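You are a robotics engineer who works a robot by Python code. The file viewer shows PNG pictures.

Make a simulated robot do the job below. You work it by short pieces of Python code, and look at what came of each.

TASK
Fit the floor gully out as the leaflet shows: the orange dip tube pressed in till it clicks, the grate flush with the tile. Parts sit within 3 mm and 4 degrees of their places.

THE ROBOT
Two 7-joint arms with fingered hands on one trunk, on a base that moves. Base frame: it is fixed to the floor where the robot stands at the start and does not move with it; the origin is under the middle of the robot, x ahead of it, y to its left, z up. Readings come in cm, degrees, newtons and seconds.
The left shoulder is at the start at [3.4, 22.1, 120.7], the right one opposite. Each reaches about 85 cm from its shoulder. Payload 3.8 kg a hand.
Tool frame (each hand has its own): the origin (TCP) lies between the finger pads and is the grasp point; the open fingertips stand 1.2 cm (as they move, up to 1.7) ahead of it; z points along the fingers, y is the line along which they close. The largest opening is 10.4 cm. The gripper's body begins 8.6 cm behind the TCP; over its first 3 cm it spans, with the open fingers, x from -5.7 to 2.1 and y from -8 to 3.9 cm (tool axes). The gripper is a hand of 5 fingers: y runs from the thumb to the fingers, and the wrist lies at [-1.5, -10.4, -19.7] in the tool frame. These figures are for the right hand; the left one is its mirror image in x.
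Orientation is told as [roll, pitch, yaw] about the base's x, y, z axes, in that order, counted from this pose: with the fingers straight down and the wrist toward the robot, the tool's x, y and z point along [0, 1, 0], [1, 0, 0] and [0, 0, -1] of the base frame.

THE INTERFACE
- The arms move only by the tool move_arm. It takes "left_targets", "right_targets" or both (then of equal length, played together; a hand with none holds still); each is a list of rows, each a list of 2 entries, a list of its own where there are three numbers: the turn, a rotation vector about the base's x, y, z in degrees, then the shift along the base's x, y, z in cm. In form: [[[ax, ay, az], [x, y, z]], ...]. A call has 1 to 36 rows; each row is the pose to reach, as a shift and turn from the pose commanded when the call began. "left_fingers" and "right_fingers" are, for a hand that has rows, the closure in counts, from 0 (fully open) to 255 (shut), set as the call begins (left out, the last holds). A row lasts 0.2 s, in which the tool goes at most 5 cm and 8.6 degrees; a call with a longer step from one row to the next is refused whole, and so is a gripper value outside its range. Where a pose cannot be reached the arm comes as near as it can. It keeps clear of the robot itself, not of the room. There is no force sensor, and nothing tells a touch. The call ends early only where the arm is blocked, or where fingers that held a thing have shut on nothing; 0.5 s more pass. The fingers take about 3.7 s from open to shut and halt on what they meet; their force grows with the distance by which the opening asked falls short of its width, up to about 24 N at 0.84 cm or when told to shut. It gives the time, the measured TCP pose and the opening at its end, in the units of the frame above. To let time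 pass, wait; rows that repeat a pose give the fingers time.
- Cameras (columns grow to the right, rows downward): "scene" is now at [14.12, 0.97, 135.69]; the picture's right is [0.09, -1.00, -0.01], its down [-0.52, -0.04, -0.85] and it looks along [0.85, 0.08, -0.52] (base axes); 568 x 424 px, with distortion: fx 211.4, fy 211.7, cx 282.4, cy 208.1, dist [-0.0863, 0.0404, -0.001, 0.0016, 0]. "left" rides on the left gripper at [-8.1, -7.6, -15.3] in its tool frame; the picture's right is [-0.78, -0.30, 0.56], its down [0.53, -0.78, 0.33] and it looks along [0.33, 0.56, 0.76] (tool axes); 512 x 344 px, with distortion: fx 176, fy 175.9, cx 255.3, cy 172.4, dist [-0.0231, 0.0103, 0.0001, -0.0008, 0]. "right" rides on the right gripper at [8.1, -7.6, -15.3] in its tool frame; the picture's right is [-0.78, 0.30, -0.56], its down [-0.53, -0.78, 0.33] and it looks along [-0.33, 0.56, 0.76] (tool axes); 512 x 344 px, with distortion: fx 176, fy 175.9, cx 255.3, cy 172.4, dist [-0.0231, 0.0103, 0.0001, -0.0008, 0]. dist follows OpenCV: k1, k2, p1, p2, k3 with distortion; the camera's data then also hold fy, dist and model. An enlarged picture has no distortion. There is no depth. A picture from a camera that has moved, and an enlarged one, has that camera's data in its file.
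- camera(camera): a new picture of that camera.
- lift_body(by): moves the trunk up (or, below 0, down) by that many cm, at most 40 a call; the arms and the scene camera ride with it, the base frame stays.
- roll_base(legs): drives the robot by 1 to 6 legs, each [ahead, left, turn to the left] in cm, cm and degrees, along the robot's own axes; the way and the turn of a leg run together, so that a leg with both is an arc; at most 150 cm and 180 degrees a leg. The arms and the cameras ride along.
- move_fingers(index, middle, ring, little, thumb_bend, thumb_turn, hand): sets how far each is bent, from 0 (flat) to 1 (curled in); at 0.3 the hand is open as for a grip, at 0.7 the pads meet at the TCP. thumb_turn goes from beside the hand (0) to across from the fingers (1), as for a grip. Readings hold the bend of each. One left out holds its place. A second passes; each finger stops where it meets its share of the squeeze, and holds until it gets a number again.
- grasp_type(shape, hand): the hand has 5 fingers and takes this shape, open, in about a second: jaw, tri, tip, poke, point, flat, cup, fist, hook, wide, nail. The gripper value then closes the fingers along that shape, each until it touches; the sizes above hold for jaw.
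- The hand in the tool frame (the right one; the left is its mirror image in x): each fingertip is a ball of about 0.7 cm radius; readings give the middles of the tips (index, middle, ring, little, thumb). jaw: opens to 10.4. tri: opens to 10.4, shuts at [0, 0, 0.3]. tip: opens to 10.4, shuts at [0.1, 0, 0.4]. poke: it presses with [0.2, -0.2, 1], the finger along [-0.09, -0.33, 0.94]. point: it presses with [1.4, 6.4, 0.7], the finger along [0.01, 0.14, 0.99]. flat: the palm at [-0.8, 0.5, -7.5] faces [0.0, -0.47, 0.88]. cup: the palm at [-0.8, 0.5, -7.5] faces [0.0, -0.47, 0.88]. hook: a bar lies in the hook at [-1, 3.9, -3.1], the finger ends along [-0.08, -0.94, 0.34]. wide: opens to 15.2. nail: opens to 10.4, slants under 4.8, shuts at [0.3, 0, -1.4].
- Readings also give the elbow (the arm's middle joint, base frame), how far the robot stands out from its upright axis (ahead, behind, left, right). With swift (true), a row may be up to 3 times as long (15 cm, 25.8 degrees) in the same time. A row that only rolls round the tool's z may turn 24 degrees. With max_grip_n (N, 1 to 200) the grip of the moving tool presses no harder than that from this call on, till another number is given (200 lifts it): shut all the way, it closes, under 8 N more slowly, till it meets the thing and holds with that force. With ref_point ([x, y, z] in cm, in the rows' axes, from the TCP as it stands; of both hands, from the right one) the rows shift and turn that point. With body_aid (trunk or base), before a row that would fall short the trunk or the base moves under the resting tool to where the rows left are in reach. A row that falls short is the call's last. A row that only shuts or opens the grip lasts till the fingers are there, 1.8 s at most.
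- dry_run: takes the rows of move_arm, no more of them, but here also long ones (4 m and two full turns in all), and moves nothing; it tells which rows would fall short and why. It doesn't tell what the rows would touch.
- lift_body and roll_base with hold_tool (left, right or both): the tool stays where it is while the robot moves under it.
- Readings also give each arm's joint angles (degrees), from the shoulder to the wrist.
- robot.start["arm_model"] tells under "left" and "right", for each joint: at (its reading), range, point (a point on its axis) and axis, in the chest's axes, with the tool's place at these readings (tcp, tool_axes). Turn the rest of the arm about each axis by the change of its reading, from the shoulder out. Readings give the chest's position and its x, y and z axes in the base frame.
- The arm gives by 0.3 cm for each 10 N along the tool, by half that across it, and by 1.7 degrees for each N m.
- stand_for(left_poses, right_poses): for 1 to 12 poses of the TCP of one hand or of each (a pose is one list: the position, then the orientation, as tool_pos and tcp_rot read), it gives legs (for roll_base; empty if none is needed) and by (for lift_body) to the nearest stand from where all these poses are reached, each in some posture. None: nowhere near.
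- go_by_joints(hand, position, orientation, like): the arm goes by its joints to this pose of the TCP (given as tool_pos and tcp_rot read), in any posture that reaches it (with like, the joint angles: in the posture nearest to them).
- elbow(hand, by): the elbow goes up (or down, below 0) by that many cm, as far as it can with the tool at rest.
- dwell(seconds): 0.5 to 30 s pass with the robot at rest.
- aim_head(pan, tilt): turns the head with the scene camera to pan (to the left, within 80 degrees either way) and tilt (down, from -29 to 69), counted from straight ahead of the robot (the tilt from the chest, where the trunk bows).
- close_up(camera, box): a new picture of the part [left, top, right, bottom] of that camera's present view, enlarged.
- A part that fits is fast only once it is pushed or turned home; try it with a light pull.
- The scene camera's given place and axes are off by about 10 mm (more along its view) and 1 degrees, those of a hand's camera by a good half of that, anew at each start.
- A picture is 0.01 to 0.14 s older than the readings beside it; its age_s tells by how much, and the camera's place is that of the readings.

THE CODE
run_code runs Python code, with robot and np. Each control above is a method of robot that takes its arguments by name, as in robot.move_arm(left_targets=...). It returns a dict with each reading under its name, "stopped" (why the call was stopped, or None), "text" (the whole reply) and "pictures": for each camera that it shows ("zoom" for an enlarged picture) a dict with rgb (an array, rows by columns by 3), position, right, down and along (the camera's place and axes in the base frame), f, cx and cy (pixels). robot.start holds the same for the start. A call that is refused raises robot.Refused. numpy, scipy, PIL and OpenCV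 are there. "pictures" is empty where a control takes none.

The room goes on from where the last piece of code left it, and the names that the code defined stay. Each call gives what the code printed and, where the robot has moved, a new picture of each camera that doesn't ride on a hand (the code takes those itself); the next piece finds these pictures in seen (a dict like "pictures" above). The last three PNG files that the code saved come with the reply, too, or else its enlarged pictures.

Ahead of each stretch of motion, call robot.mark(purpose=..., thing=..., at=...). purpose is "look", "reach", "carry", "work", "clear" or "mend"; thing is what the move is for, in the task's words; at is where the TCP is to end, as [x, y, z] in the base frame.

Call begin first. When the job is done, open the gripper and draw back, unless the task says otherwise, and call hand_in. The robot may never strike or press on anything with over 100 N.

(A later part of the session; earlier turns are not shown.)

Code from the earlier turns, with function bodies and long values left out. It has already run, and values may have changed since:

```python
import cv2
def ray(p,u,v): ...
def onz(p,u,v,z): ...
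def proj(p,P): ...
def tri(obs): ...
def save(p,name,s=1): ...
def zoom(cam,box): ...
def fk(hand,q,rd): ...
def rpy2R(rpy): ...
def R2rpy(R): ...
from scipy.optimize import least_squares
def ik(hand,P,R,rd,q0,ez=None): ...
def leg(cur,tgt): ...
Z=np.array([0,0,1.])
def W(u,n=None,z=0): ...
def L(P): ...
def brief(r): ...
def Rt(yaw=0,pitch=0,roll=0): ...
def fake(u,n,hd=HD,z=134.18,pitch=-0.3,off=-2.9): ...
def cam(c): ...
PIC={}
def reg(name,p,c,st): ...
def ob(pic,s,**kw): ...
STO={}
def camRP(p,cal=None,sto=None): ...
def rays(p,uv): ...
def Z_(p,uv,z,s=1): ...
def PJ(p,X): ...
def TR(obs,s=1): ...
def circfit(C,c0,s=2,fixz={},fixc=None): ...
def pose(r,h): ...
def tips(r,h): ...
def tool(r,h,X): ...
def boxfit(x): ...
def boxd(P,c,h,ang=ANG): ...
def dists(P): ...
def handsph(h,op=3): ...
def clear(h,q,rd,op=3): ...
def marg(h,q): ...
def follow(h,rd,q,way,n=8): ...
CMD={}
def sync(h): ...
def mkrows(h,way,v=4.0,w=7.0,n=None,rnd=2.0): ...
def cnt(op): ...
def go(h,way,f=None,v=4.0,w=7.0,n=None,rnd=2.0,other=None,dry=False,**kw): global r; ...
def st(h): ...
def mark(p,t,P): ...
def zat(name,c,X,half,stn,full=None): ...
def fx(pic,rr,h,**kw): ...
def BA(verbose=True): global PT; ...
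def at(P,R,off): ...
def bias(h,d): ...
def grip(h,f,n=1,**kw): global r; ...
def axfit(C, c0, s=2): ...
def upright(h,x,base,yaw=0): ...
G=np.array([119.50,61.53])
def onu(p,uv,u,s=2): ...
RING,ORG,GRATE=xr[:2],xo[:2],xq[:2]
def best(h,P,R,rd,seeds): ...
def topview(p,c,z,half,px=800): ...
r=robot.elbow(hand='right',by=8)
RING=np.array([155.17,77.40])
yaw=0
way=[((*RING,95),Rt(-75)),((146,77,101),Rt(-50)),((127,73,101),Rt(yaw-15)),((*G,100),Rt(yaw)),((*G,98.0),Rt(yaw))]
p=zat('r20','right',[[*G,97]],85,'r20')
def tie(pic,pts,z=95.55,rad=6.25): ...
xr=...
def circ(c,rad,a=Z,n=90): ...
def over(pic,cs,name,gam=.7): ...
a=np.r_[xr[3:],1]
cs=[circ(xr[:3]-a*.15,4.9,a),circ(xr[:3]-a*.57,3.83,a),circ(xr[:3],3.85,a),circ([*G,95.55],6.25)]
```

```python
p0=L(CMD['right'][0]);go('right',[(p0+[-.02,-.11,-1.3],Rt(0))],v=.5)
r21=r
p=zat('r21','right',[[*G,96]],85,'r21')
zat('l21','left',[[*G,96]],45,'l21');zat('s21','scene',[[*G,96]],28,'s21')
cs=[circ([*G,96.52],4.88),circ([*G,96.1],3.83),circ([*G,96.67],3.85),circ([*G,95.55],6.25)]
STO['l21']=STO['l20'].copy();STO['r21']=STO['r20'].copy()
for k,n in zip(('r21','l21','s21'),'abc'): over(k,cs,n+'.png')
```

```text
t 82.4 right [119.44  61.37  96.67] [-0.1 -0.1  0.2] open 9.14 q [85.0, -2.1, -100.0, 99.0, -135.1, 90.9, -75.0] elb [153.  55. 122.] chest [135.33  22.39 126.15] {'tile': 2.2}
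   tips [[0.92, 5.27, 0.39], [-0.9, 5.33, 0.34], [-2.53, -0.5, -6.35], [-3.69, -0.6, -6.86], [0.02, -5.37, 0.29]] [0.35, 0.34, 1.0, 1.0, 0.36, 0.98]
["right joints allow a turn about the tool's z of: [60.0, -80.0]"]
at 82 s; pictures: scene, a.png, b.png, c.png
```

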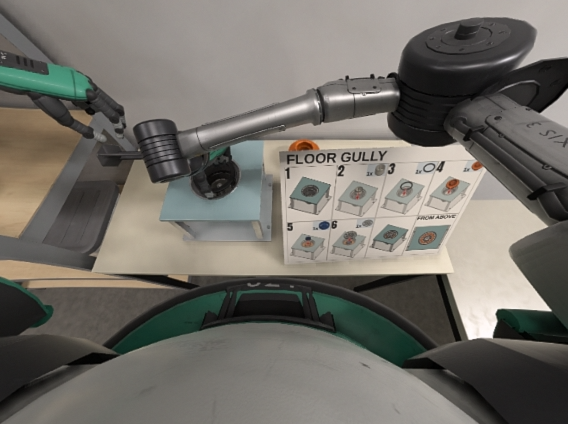

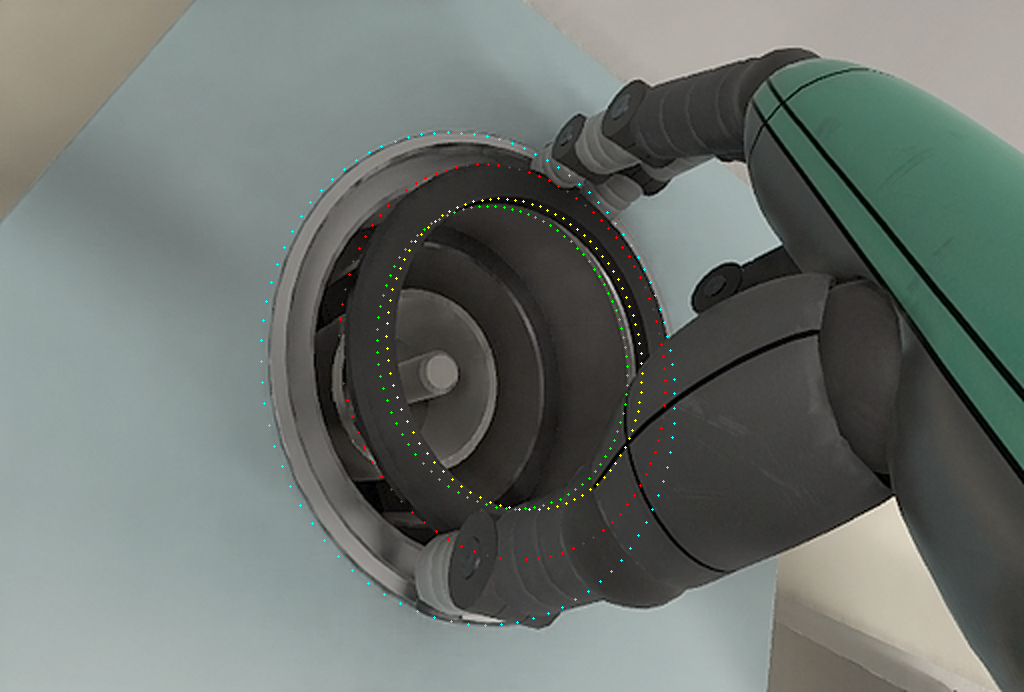

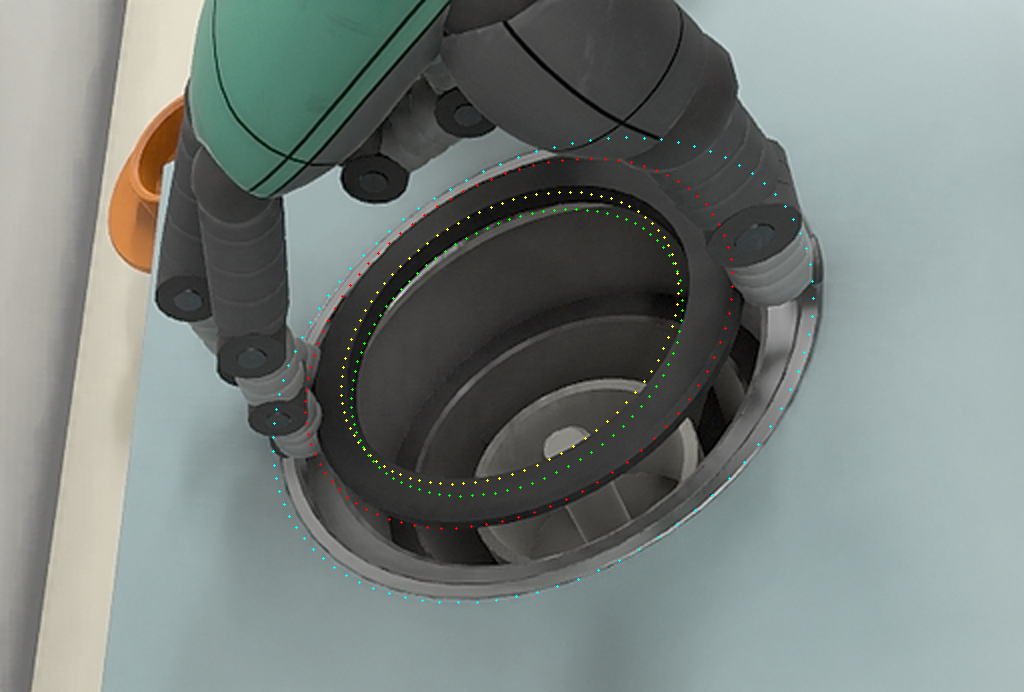

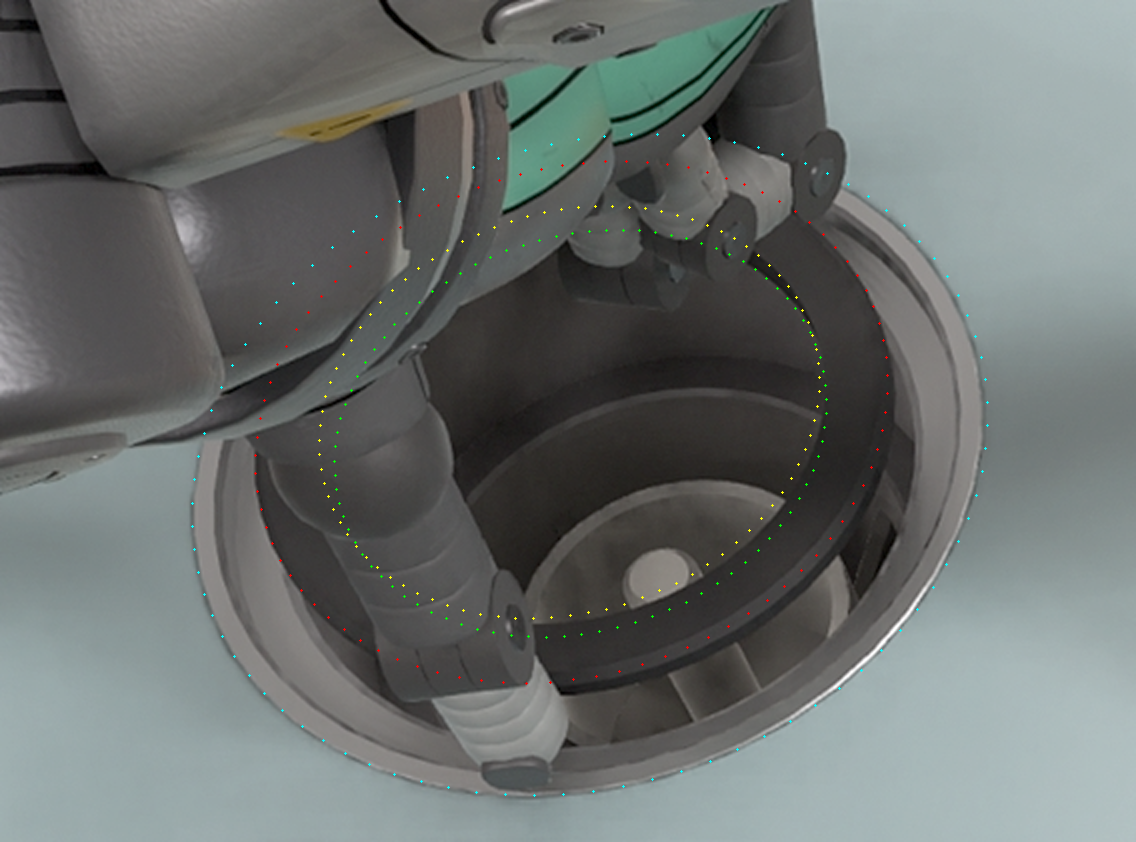

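```python
mark('clear','black seal ring',[*G,101])
grip('right',0)
p=zat('r22','right',[[*G,93]],75,'r22')
zat('l22','left',[[*G,94]],45,'l22');zat('s22','scene',[[*G,94]],28,'s22')
for k,n in zip(('r22','l22','s22'),'abc'): over(k,[circ([*G,91.9],3.85,n=40)],n+'.png',.55)
```

```text
t 84.7 right [119.41  61.34  96.69] [-0.1 -0.1  0.2] open 9.77 q [85.0, -2.2, -100.0, 99.1, -135.0, 90.9, -75.0] elb [153.  55. 122.] chest [135.33  22.39 126.16] {'tile': 2.2}
   tips [[0.91, 5.9, 0.3], [-0.88, 5.93, 0.26], [-2.52, -0.69, -5.51], [-3.75, -0.8, -6.22], [0.06, -5.99, 0.1]] [0.3, 0.3, 0.95, 0.96, 0.34, 0.97]
["right joints allow a turn about the tool's z of: [60.0, -80.0]"]
at 85 s; pictures: scene, a.png, b.png, c.png
```

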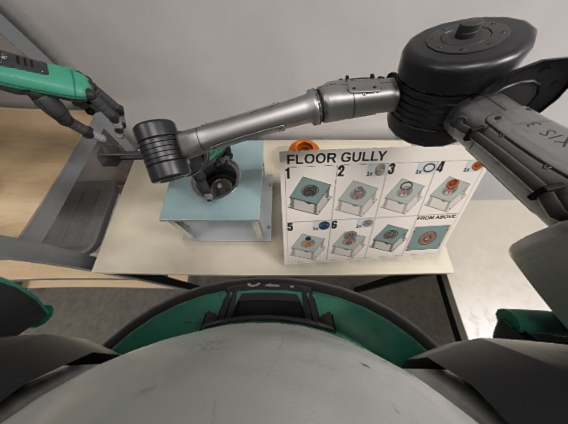

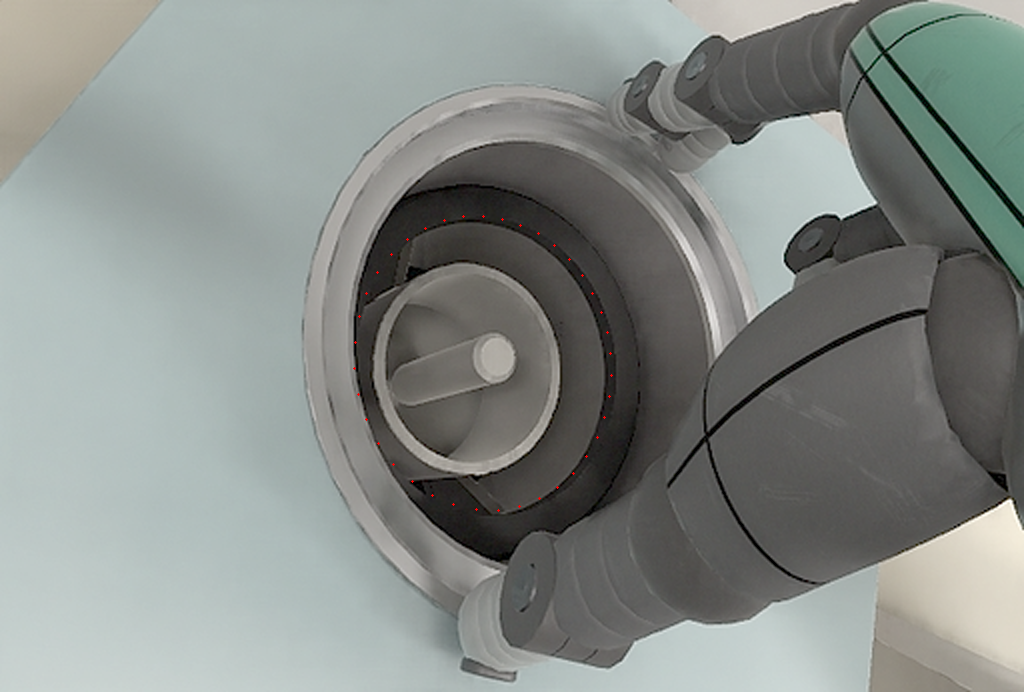

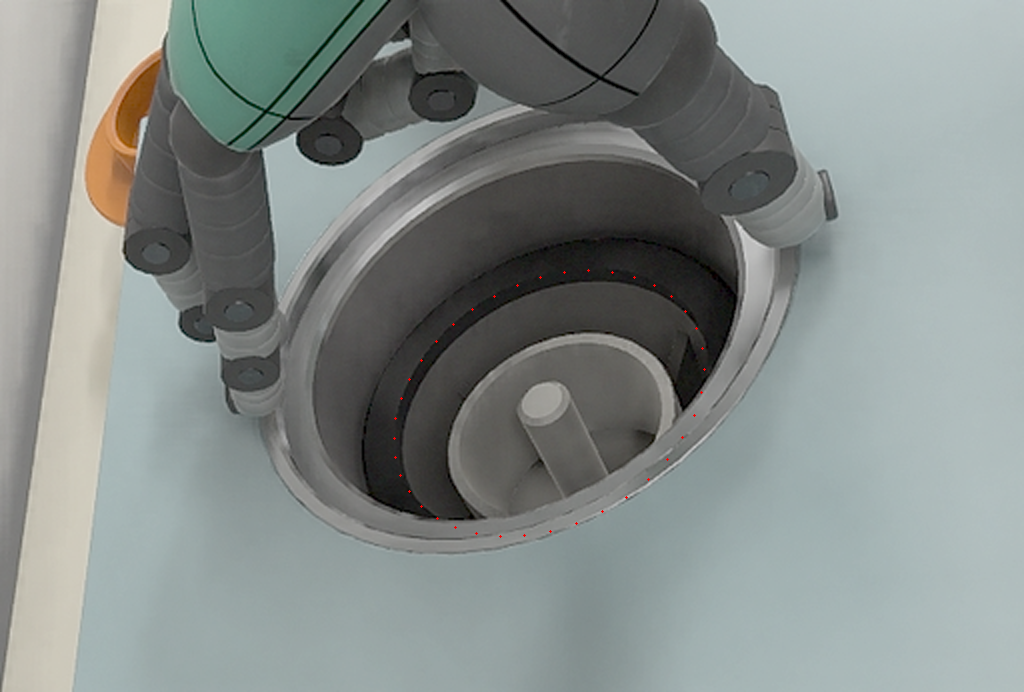

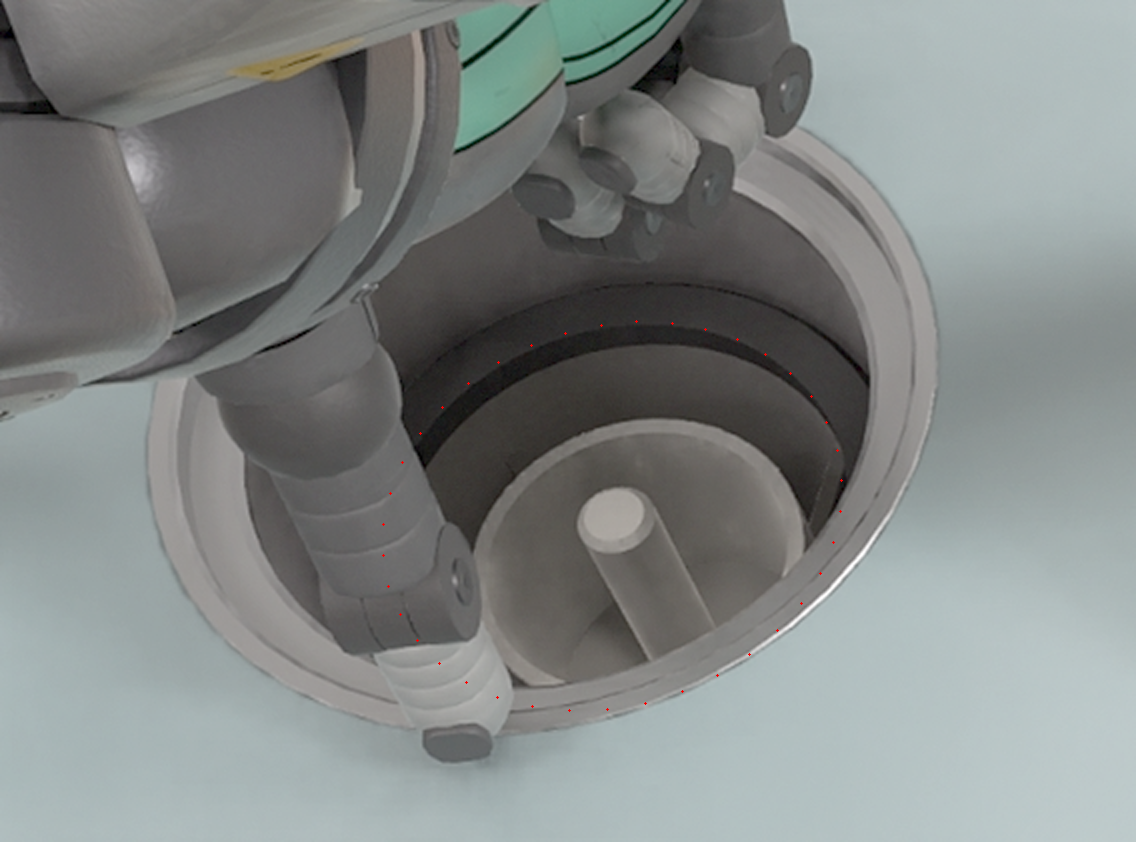

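```python
Ro=Rt(-65)
way=[((119.8,62,100.5),Rt(0)),((127,74,101.5),Rt(-30)),((139,77.8,100),Rt(-60)),((*ORG,92),Ro)]
follow('right',r,r['right_joint angles'],way+[((*ORG,86.7),Ro)],4)
mark('reach','orange dip tube',[*ORG,86.7])
go('right',way,f=cnt(6.7),v=3.5)
r23=r
p=zat('r23','right',[[*ORG,87]],70,'r23');save(p,'a.png',2)
save(topview(p,ORG,86.7,6),'b.png')
follow('right',r,r['right_joint angles'],[((*ORG,86.7),Ro)],4);
```

```text
[119.8  62.  100.5] err 0.0 [  88.   -1.  -96.  100. -132.   93.  -77.] elb [154.  56. 123.] {'tile': 3.1}
   [127.   74.  101.5] err 0.0 [  88.    1.  -93.   80. -129.   99.  -72.] elb [155.  56. 124.] {}
   [139.   77.8 100. ] err 0.0 [  86.   10.  -91.   76. -126.  107.  -57.] elb [160.  56. 122.] {}
   [141.7  78.1  92. ] err 0.0 [  79.   11.  -95.   71. -130.  101.  -53.] elb [160.  55. 119.] {'wall': 4.8, 'leaf': 5.8}
   [141.7  78.1  86.7] err 0.0 [  74.    8.  -98.   65. -132.   96.  -52.] elb [158.  54. 116.] {'leaf': 2.4, 'wall': 4.8, 'tile': 4.1}
t 88.7 right [141.49  78.24  92.06] [  0.2  -0.4 -64.6] open 6.73 q [79.8, 10.7, -96.5, 71.3, -128.6, 100.8, -52.3] elb [160.  55. 119.] chest [135.23  22.35 126.1 ] {'wall': 4.9}
   tips [[0.76, 4.07, 0.43], [-0.91, 4.01, 0.43], [-2.52, -0.69, -5.51], [-3.75, -0.8, -6.22], [0.04, -4.15, 0.28]] [0.44, 0.44, 0.95, 0.96, 0.45, 0.99]
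["right joints allow a turn about the tool's z of: [50.0, -110.0]"]
   [141.7  78.1  86.7] err 0.0 [  75.    8.  -99.   65. -131.   95.  -52.] elb [158.  54. 117.] {'leaf': 2.6, 'wall': 4.8, 'tile': 4.1}
at 89 s; pictures: scene, a.png, b.png
```

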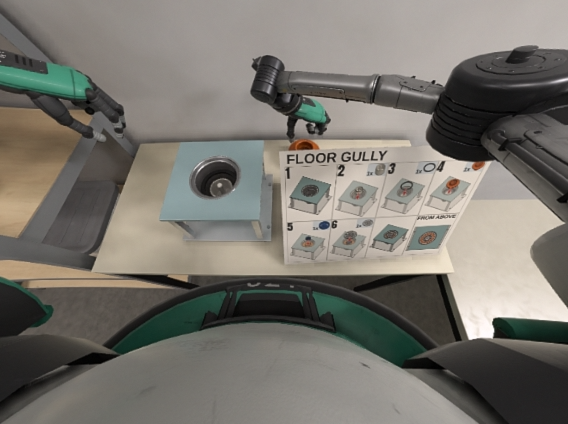

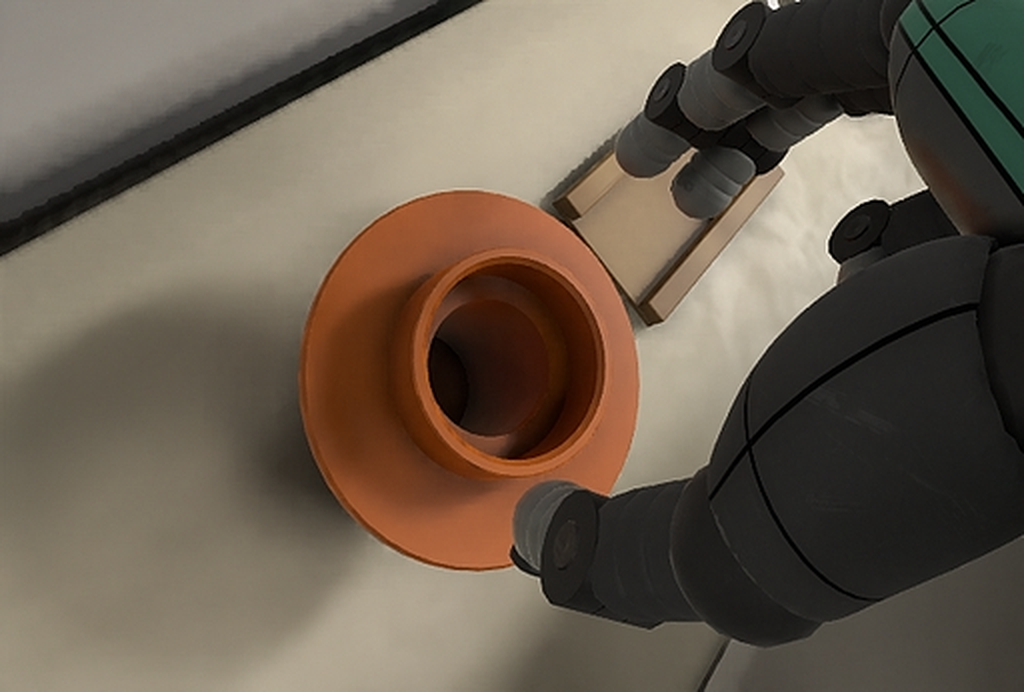

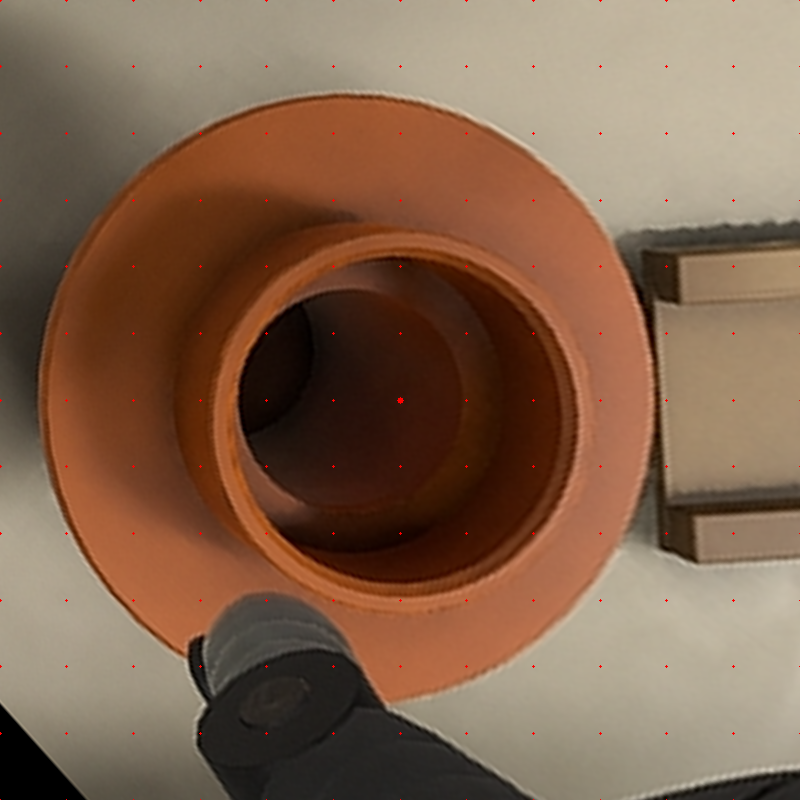

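```python
bias('right',[-.15,.3,0])
go('right',[((*ORG,88.5),Ro)],v=1.3)
r24=r
p=zat('r24','right',[[*ORG,87]],70,'r24');save(p,'a.png',2)
save(topview(p,L(r['right_tool_pos']),86.7,6),'b.png')
p=zat('s24','scene',[[*ORG,87]],22,'s24');over('s24',[circ([*ORG,86.7],2.85,n=30),tips(r,'right')],'c.png')
```

```text
t 90.0 right [141.84  77.81  88.58] [  0.1  -0.4 -64.6] open 6.73 q [76.9, 10.0, -98.5, 69.0, -130.1, 97.5, -51.1] elb [159.  55. 118.] chest [135.24  22.36 126.1 ] {'leaf': 3.7, 'tile': 5.6, 'wall': 5.2}
   tips [[0.76, 4.07, 0.43], [-0.91, 4.01, 0.43], [-2.52, -0.69, -5.51], [-3.75, -0.8, -6.22], [0.04, -4.15, 0.28]] [0.44, 0.44, 0.95, 0.96, 0.45, 0.99]
["right joints allow a turn about the tool's z of: [40.0, -110.0]"]
at 90 s; pictures: scene, a.png, b.png, c.png
```

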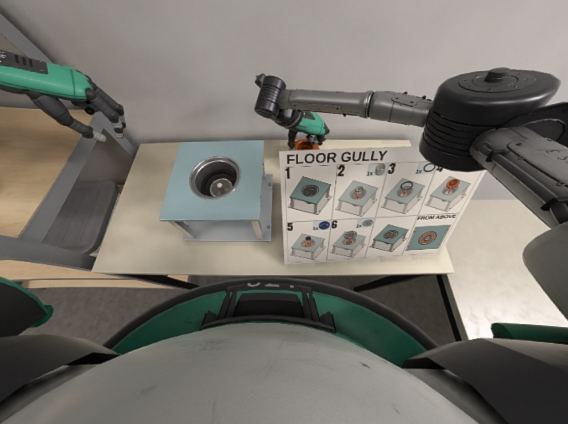

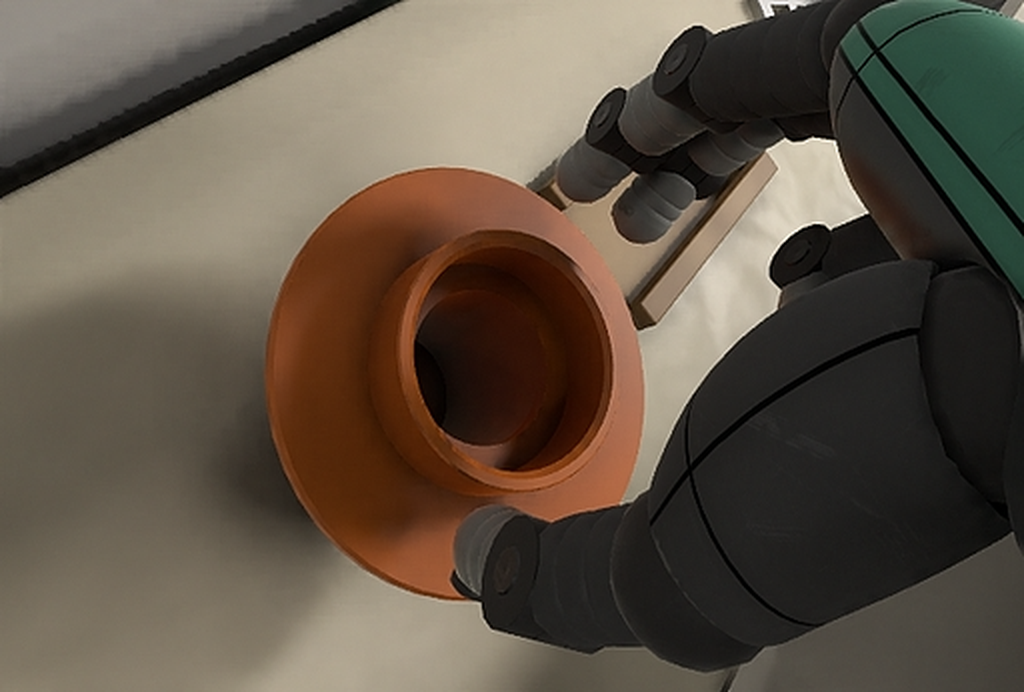

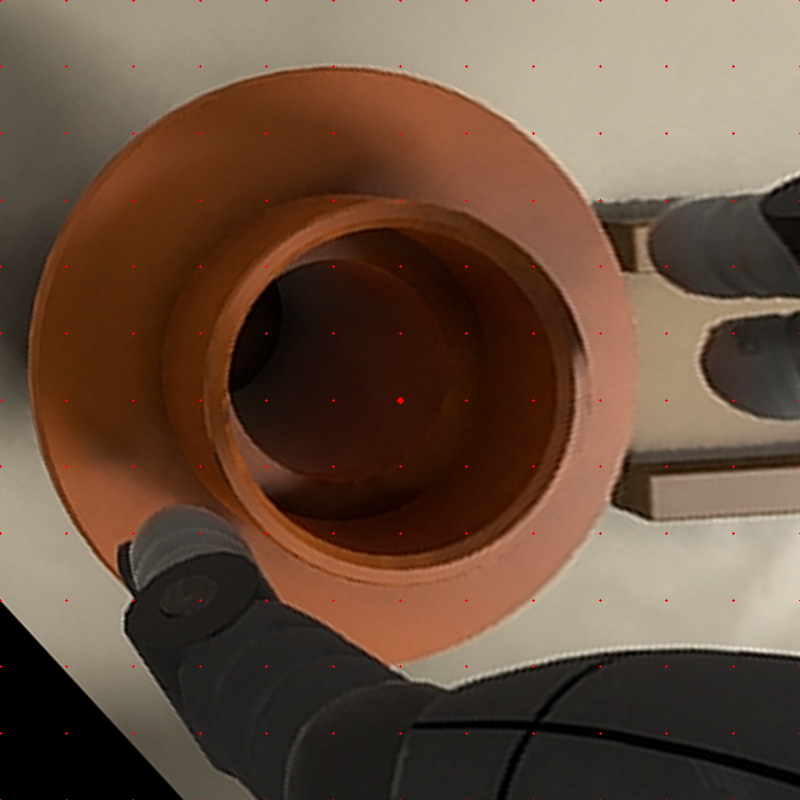

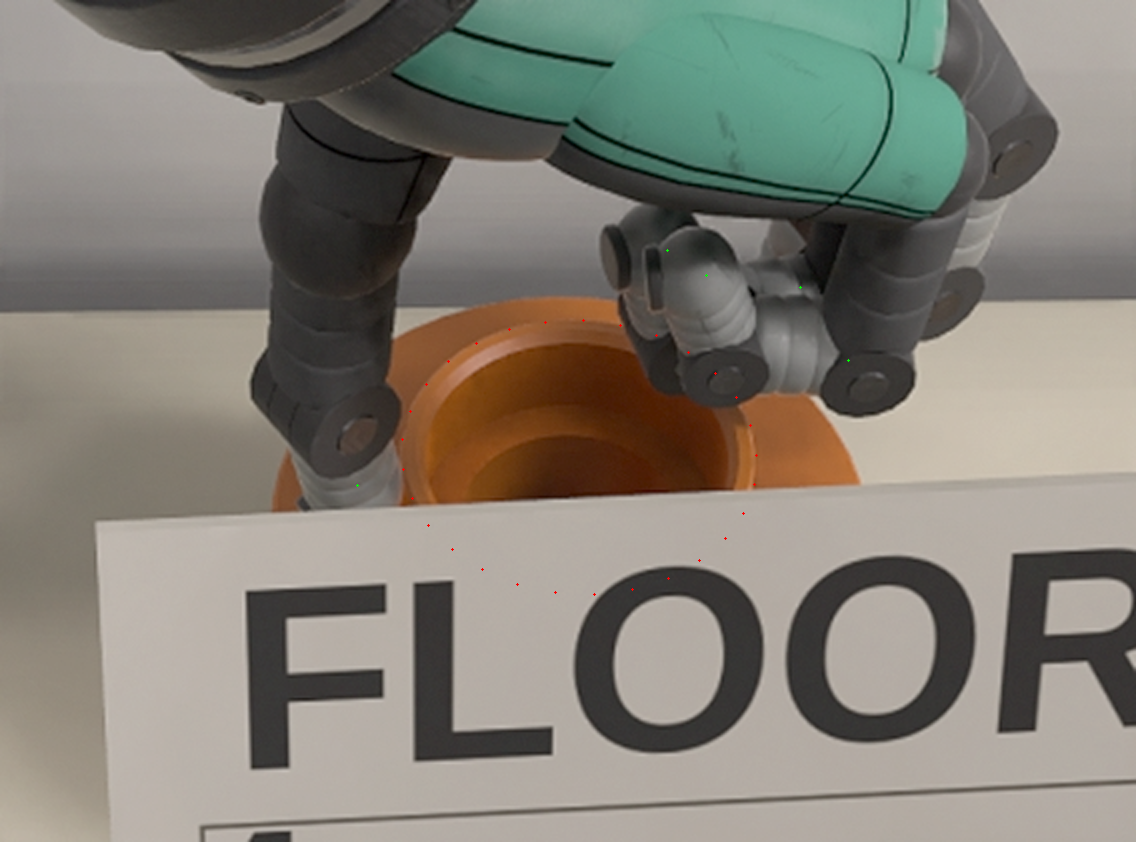

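```python
bias('right',[.1,-.15,.07])
go('right',[((*ORG,86.7),Ro)],v=.55)
p=zat('r25','right',[[*ORG,87]],70,'r25');save(p,'a.png',2)
grip('right',255,max_grip_n=8)
r26=r
p=zat('r26','right',[[*ORG,87]],70,'r26');save(p,'b.png',2)
```

```text
t 91.4 right [141.6   78.01  86.67] [  0.2  -0.3 -64.6] open 6.73 q [75.3, 8.2, -99.5, 65.5, -130.9, 95.2, -51.2] elb [158.  55. 117.] chest [135.24  22.35 126.1 ] {'leaf': 2.6, 'tile': 4.0, 'wall': 5.1}
   tips [[0.76, 4.07, 0.43], [-0.91, 4.01, 0.43], [-2.52, -0.69, -5.51], [-3.75, -0.8, -6.22], [0.04, -4.15, 0.28]] [0.44, 0.44, 0.95, 0.96, 0.45, 0.99]
["right joints allow a turn about the tool's z of: [40.0, -100.0]"]
t 93.2 right [141.61  78.01  86.68] [  0.1  -0.3 -64.6] open 5.05 q [75.3, 8.3, -99.5, 65.5, -130.9, 95.2, -51.2] elb [159.  54. 117.] chest [135.24  22.36 126.1 ] {'leaf': 2.6, 'tile': 4.0, 'wall': 5.0}
   tips [[0.91, 3.15, 0.34], [-0.84, 3.2, 0.36], [-2.44, -0.69, -5.98], [-3.57, -0.76, -6.62], [0.05, -3.37, 0.24]] [0.51, 0.51, 0.98, 1.0, 0.51, 1.0]
["right joints allow a turn about the tool's z of: [40.0, -100.0]"]
at 93 s; pictures: scene, a.png, b.png
```

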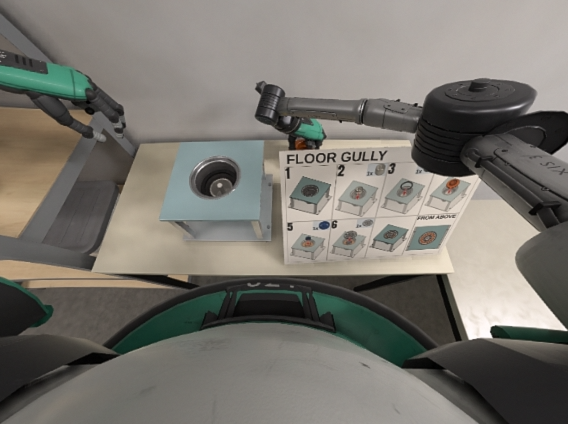

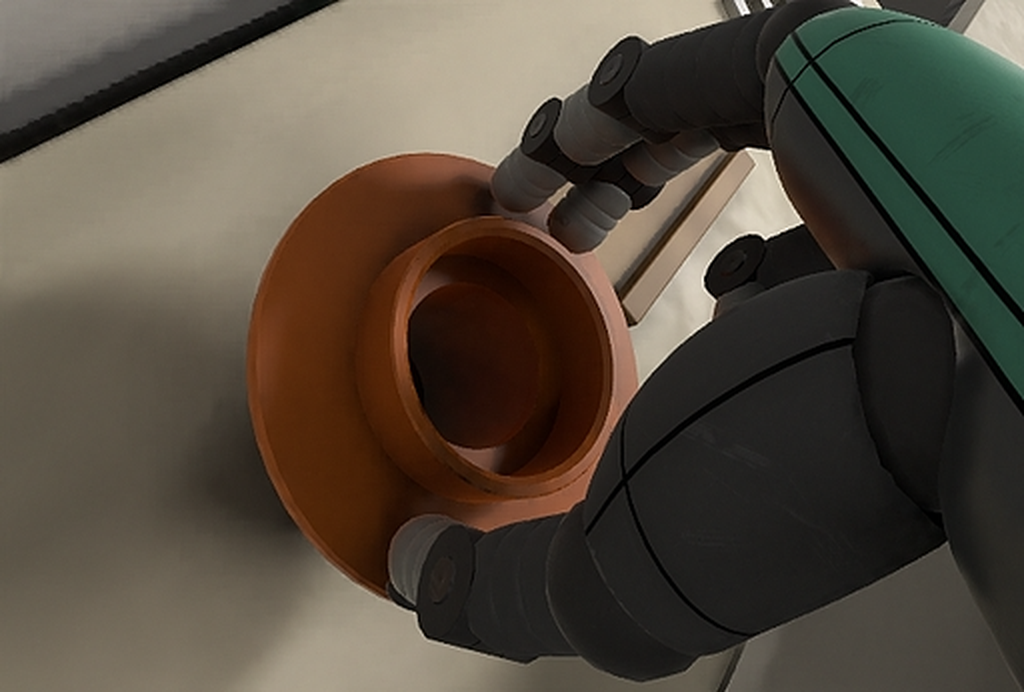

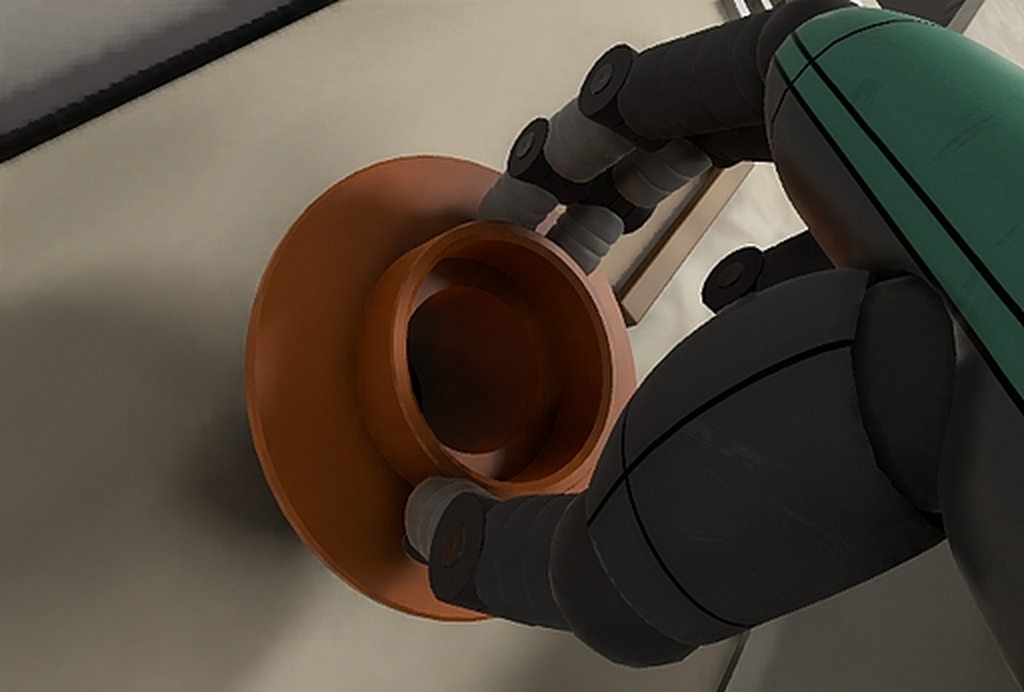

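```python
bias('right',[-.03,-.17,0])
p0=L(CMD['right'][0])
way=[(p0+[0,0,6],Ro),((140,77.5,104),Rt(-45)),((128,73,105.5),Rt(-15)),((*G,105),Rt(0)),((*G,99.3),Rt(0))]
follow('right',r,r['right_joint angles'],way+[((*G,93),Rt(0))],4)
mark('carry','orange dip tube',[*G,93.7])
go('right',way,v=2.8,w=6,rnd=1.6)
r27=r
p=zat('r27','right',[[*G,97.5]],80,'r27');save(p,'a.png',2)
save(zat('l27','left',[[*G,96.5]],50,'l27'),'b.png',2)
save(zat('s27','scene',[[*G,96.5]],30,'s27'),'c.png',2)
```

```text
[141.67  77.93  92.7 ] err 0.0 [  80.   11.  -96.   72. -128.  101.  -52.] elb [160.  55. 120.] {'leaf': 3.5, 'tile': 5.2, 'wall': 5.0}
   [140.   77.5 104. ] err 0.0 [  91.   18.  -92.   88. -125.  103.  -68.] elb [163.  55. 125.] {}
   [128.   73.  105.5] err 0.0 [  93.    9.  -92.   92. -126.   93.  -82.] elb [159.  56. 126.] {}
   [119.5   61.53 105.  ] err 0.0 [  93.   -1.  -92.  101. -126.   96.  -78.] elb [154.  56. 126.] {}
   [119.5   61.53  99.3 ] err 0.0 [  88.   -2.  -98.  100. -131.   92.  -75.] elb [153.  55. 124.] {'tile': 4.7}
   [119.5   61.53  93.  ] err 0.0 [  83.   -3. -105.   96. -137.   87.  -73.] elb [153.  55. 121.] {'tile': -1.6}
t 97.8 right [119.52  61.46  99.13] [-0.1  0.2 -0.1] open 4.97 q [87.4, -1.7, -97.8, 100.0, -132.2, 92.4, -75.8] elb [153.  55. 123.] chest [135.23  22.34 126.13] {'tile': 4.5}
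   tips [[0.91, 3.15, 0.34], [-0.84, 3.2, 0.36], [-2.51, -0.49, -6.46], [-3.72, -0.6, -7.03], [0.05, -3.37, 0.24]] [0.51, 0.51, 1.0, 1.0, 0.51, 1.0]
["right joints allow a turn about the tool's z of: [60.0, -80.0]"]
at 98 s; pictures: scene, a.png, b.png, c.png
```

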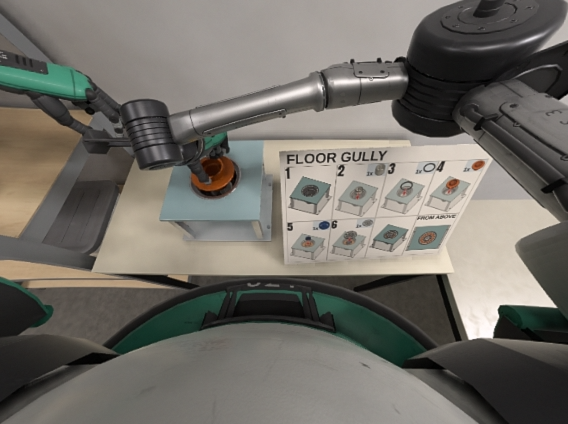

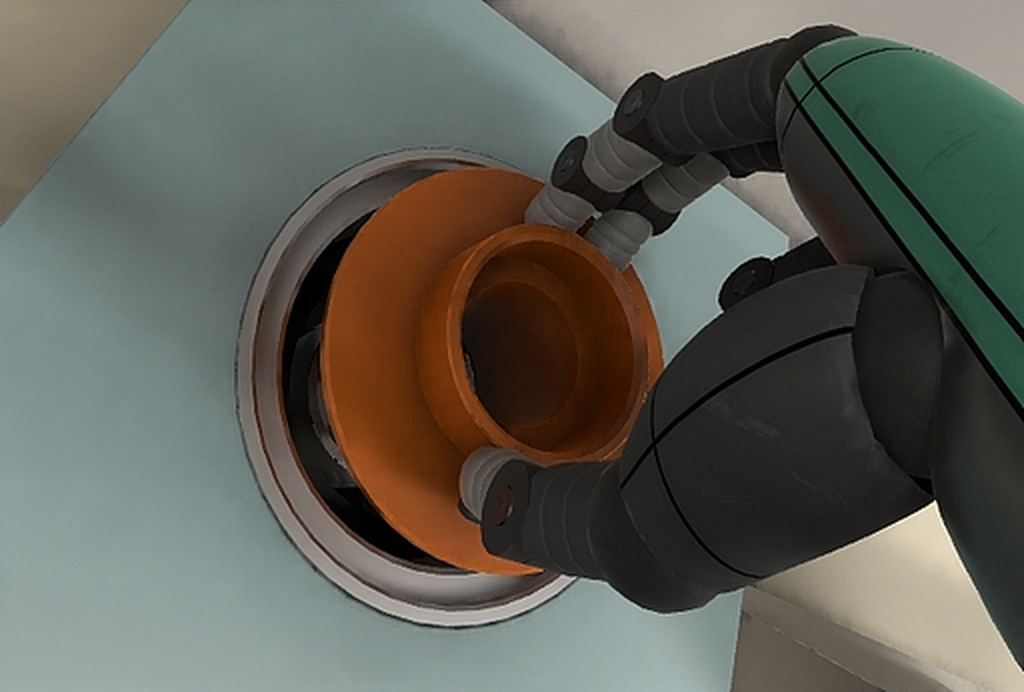

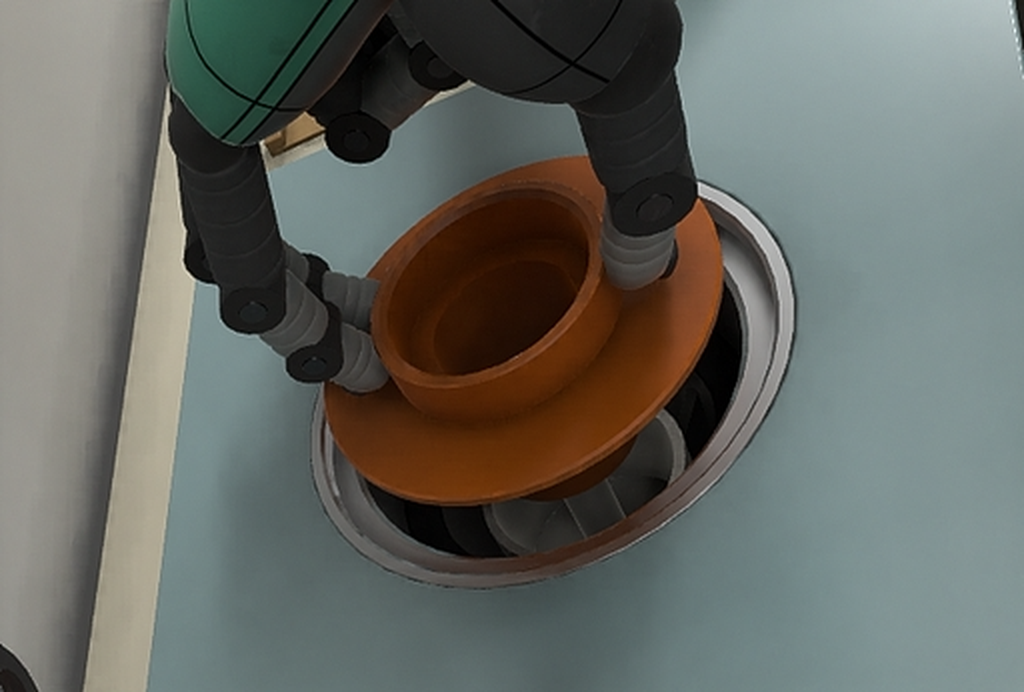

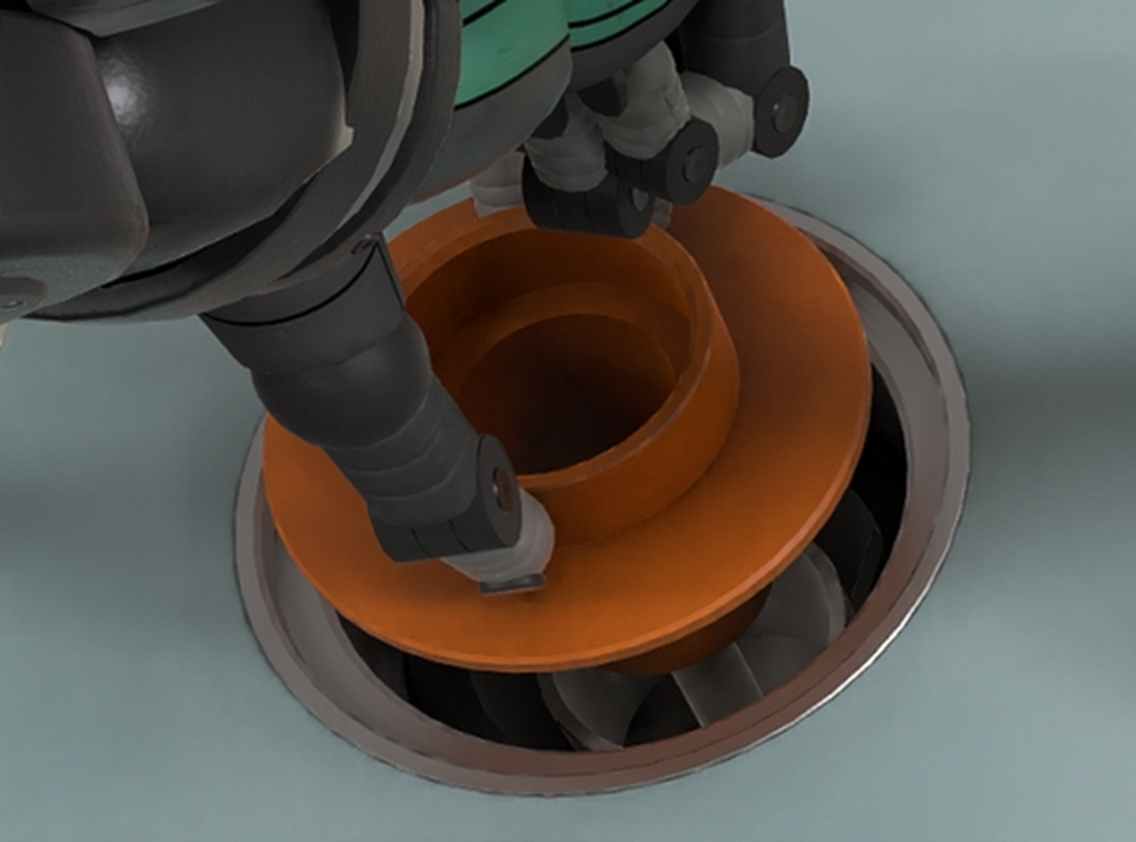

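```python
tie('r27',[(430,146),(234,375),(462,629)]);tie('l27',[(799,295),(475,590),(308,450)]);tie('s27',[(232,530),(972,445),(550,797)])
xo=axfit([(-.08,4.92,[('r27',[(482,167),(664,358)]),('l27',[(575,156),(724,262),(325,405)]),('s27',[(262,455),(872,385)])]),
 (-.2,4.92,[('r27',[(319,358),(510,576)]),('l27',[(455,506)]),('s27',[(530,672)])]),
 (1.48,2.85,[('r27',[(530,224)]),('l27',[(530,181),(371,325)])]),
 (1.48,2.45,[('r27',[(461,328),(560,453)]),('l27',[(588,250),(448,376)]),('s27',[(535,473)])]),
 (-5.1,2.08,[('l27',[(545,501)]),('s27',[(648,675)])])],[*G,97.7])
print(tool(r,'right',xo[:3]))
a=np.r_[xo[3:],1];cs=[circ(xo[:3]-a*.1,4.92,a),circ(xo[:3]+a*1.48,2.85,a),circ(xo[:3]-a*5.1,2.08,a),circ([*G,95.55],6.25)]
for k,n in zip(('r27','l27'),'abc'): over(k,cs,n+'.png')
```

```text
r27 shift [-0.01  0.04  0.  ] [ 0.05 -0.01  0.05]
l27 shift [-0.04  0.04  0.  ] [ 0.04 -0.    0.04]
s27 shift [0.02 0.01 0.  ] [-0.01 -0.01  0.  ]
base [119.54  61.45  97.68] tilt deg [-0.54  0.01] rms 0.047 sd [0.01 0.01 0.02] [0.2  0.23]
[-0.02 -0.01  1.45]
at 98 s; pictures: a.png, b.png
```

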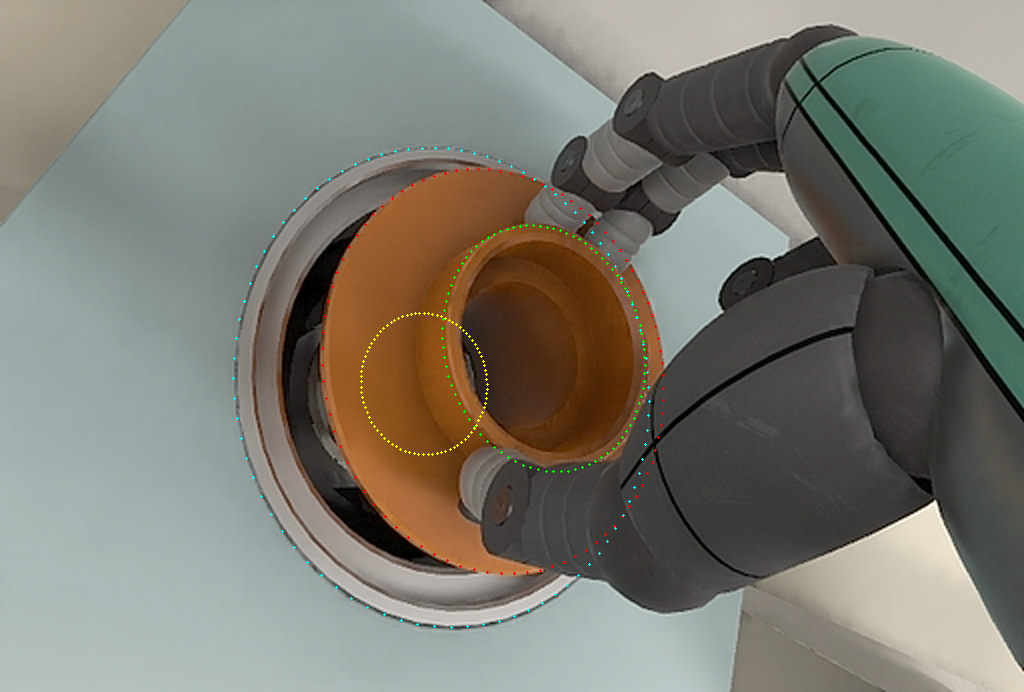

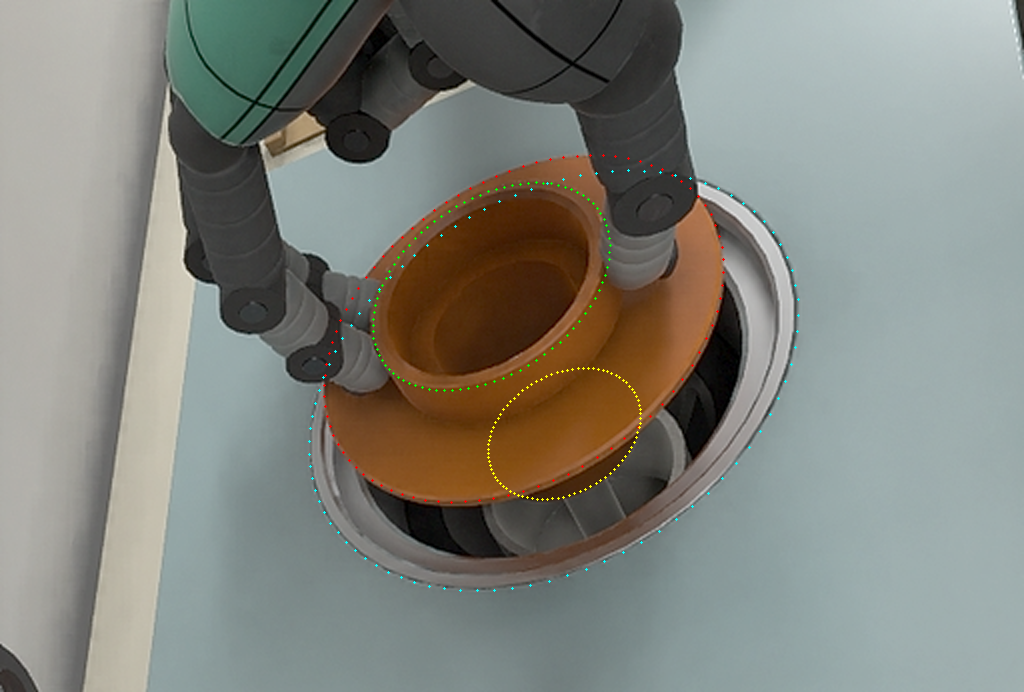

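```python
CMD['right']=(W(xo[0],xo[1],xo[2]+1.45),CMD['right'][1])
go('right',[((*G,94.3),Rt(0))],v=.6)
def see(tag,z,cs=None,names='abc',gam=.75):
    zat('r'+tag,'right',[[*G,z]],80,'r'+tag);zat('l'+tag,'left',[[*G,94.5]],45,'l'+tag);zat('s'+tag,'scene',[[*G,94.5]],28,'s'+tag)
    for k,n in zip('rls',names): over(k+tag,(cs or [])+[circ([*G,95.55],6.25,n=50)],n+'.png',gam)
see('28',93,[circ([*G,94.33],2.85,n=40),circ([*G,92.8],4.92,n=40)])
```

```text
t 100.0 right [119.52  61.52  94.71] [ 0.  -0.3 -0.1] open 5.03 q [80.6, -2.0, -100.3, 97.4, -139.4, 90.8, -75.8] elb [153.  55. 119.] chest [135.38  22.32 126.23] {'tile': 0.0}
   tips [[0.8, 3.11, 0.42], [-0.79, 3.06, 0.36], [-2.45, -0.5, -6.56], [-3.72, -0.6, -7.03], [-0.05, -3.52, 0.37]] [0.52, 0.52, 1.0, 1.0, 0.51, 1.0]
["right joints allow a turn about the tool's z of: [60.0, -80.0]"]
at 100 s; pictures: scene, a.png, b.png, c.png
```

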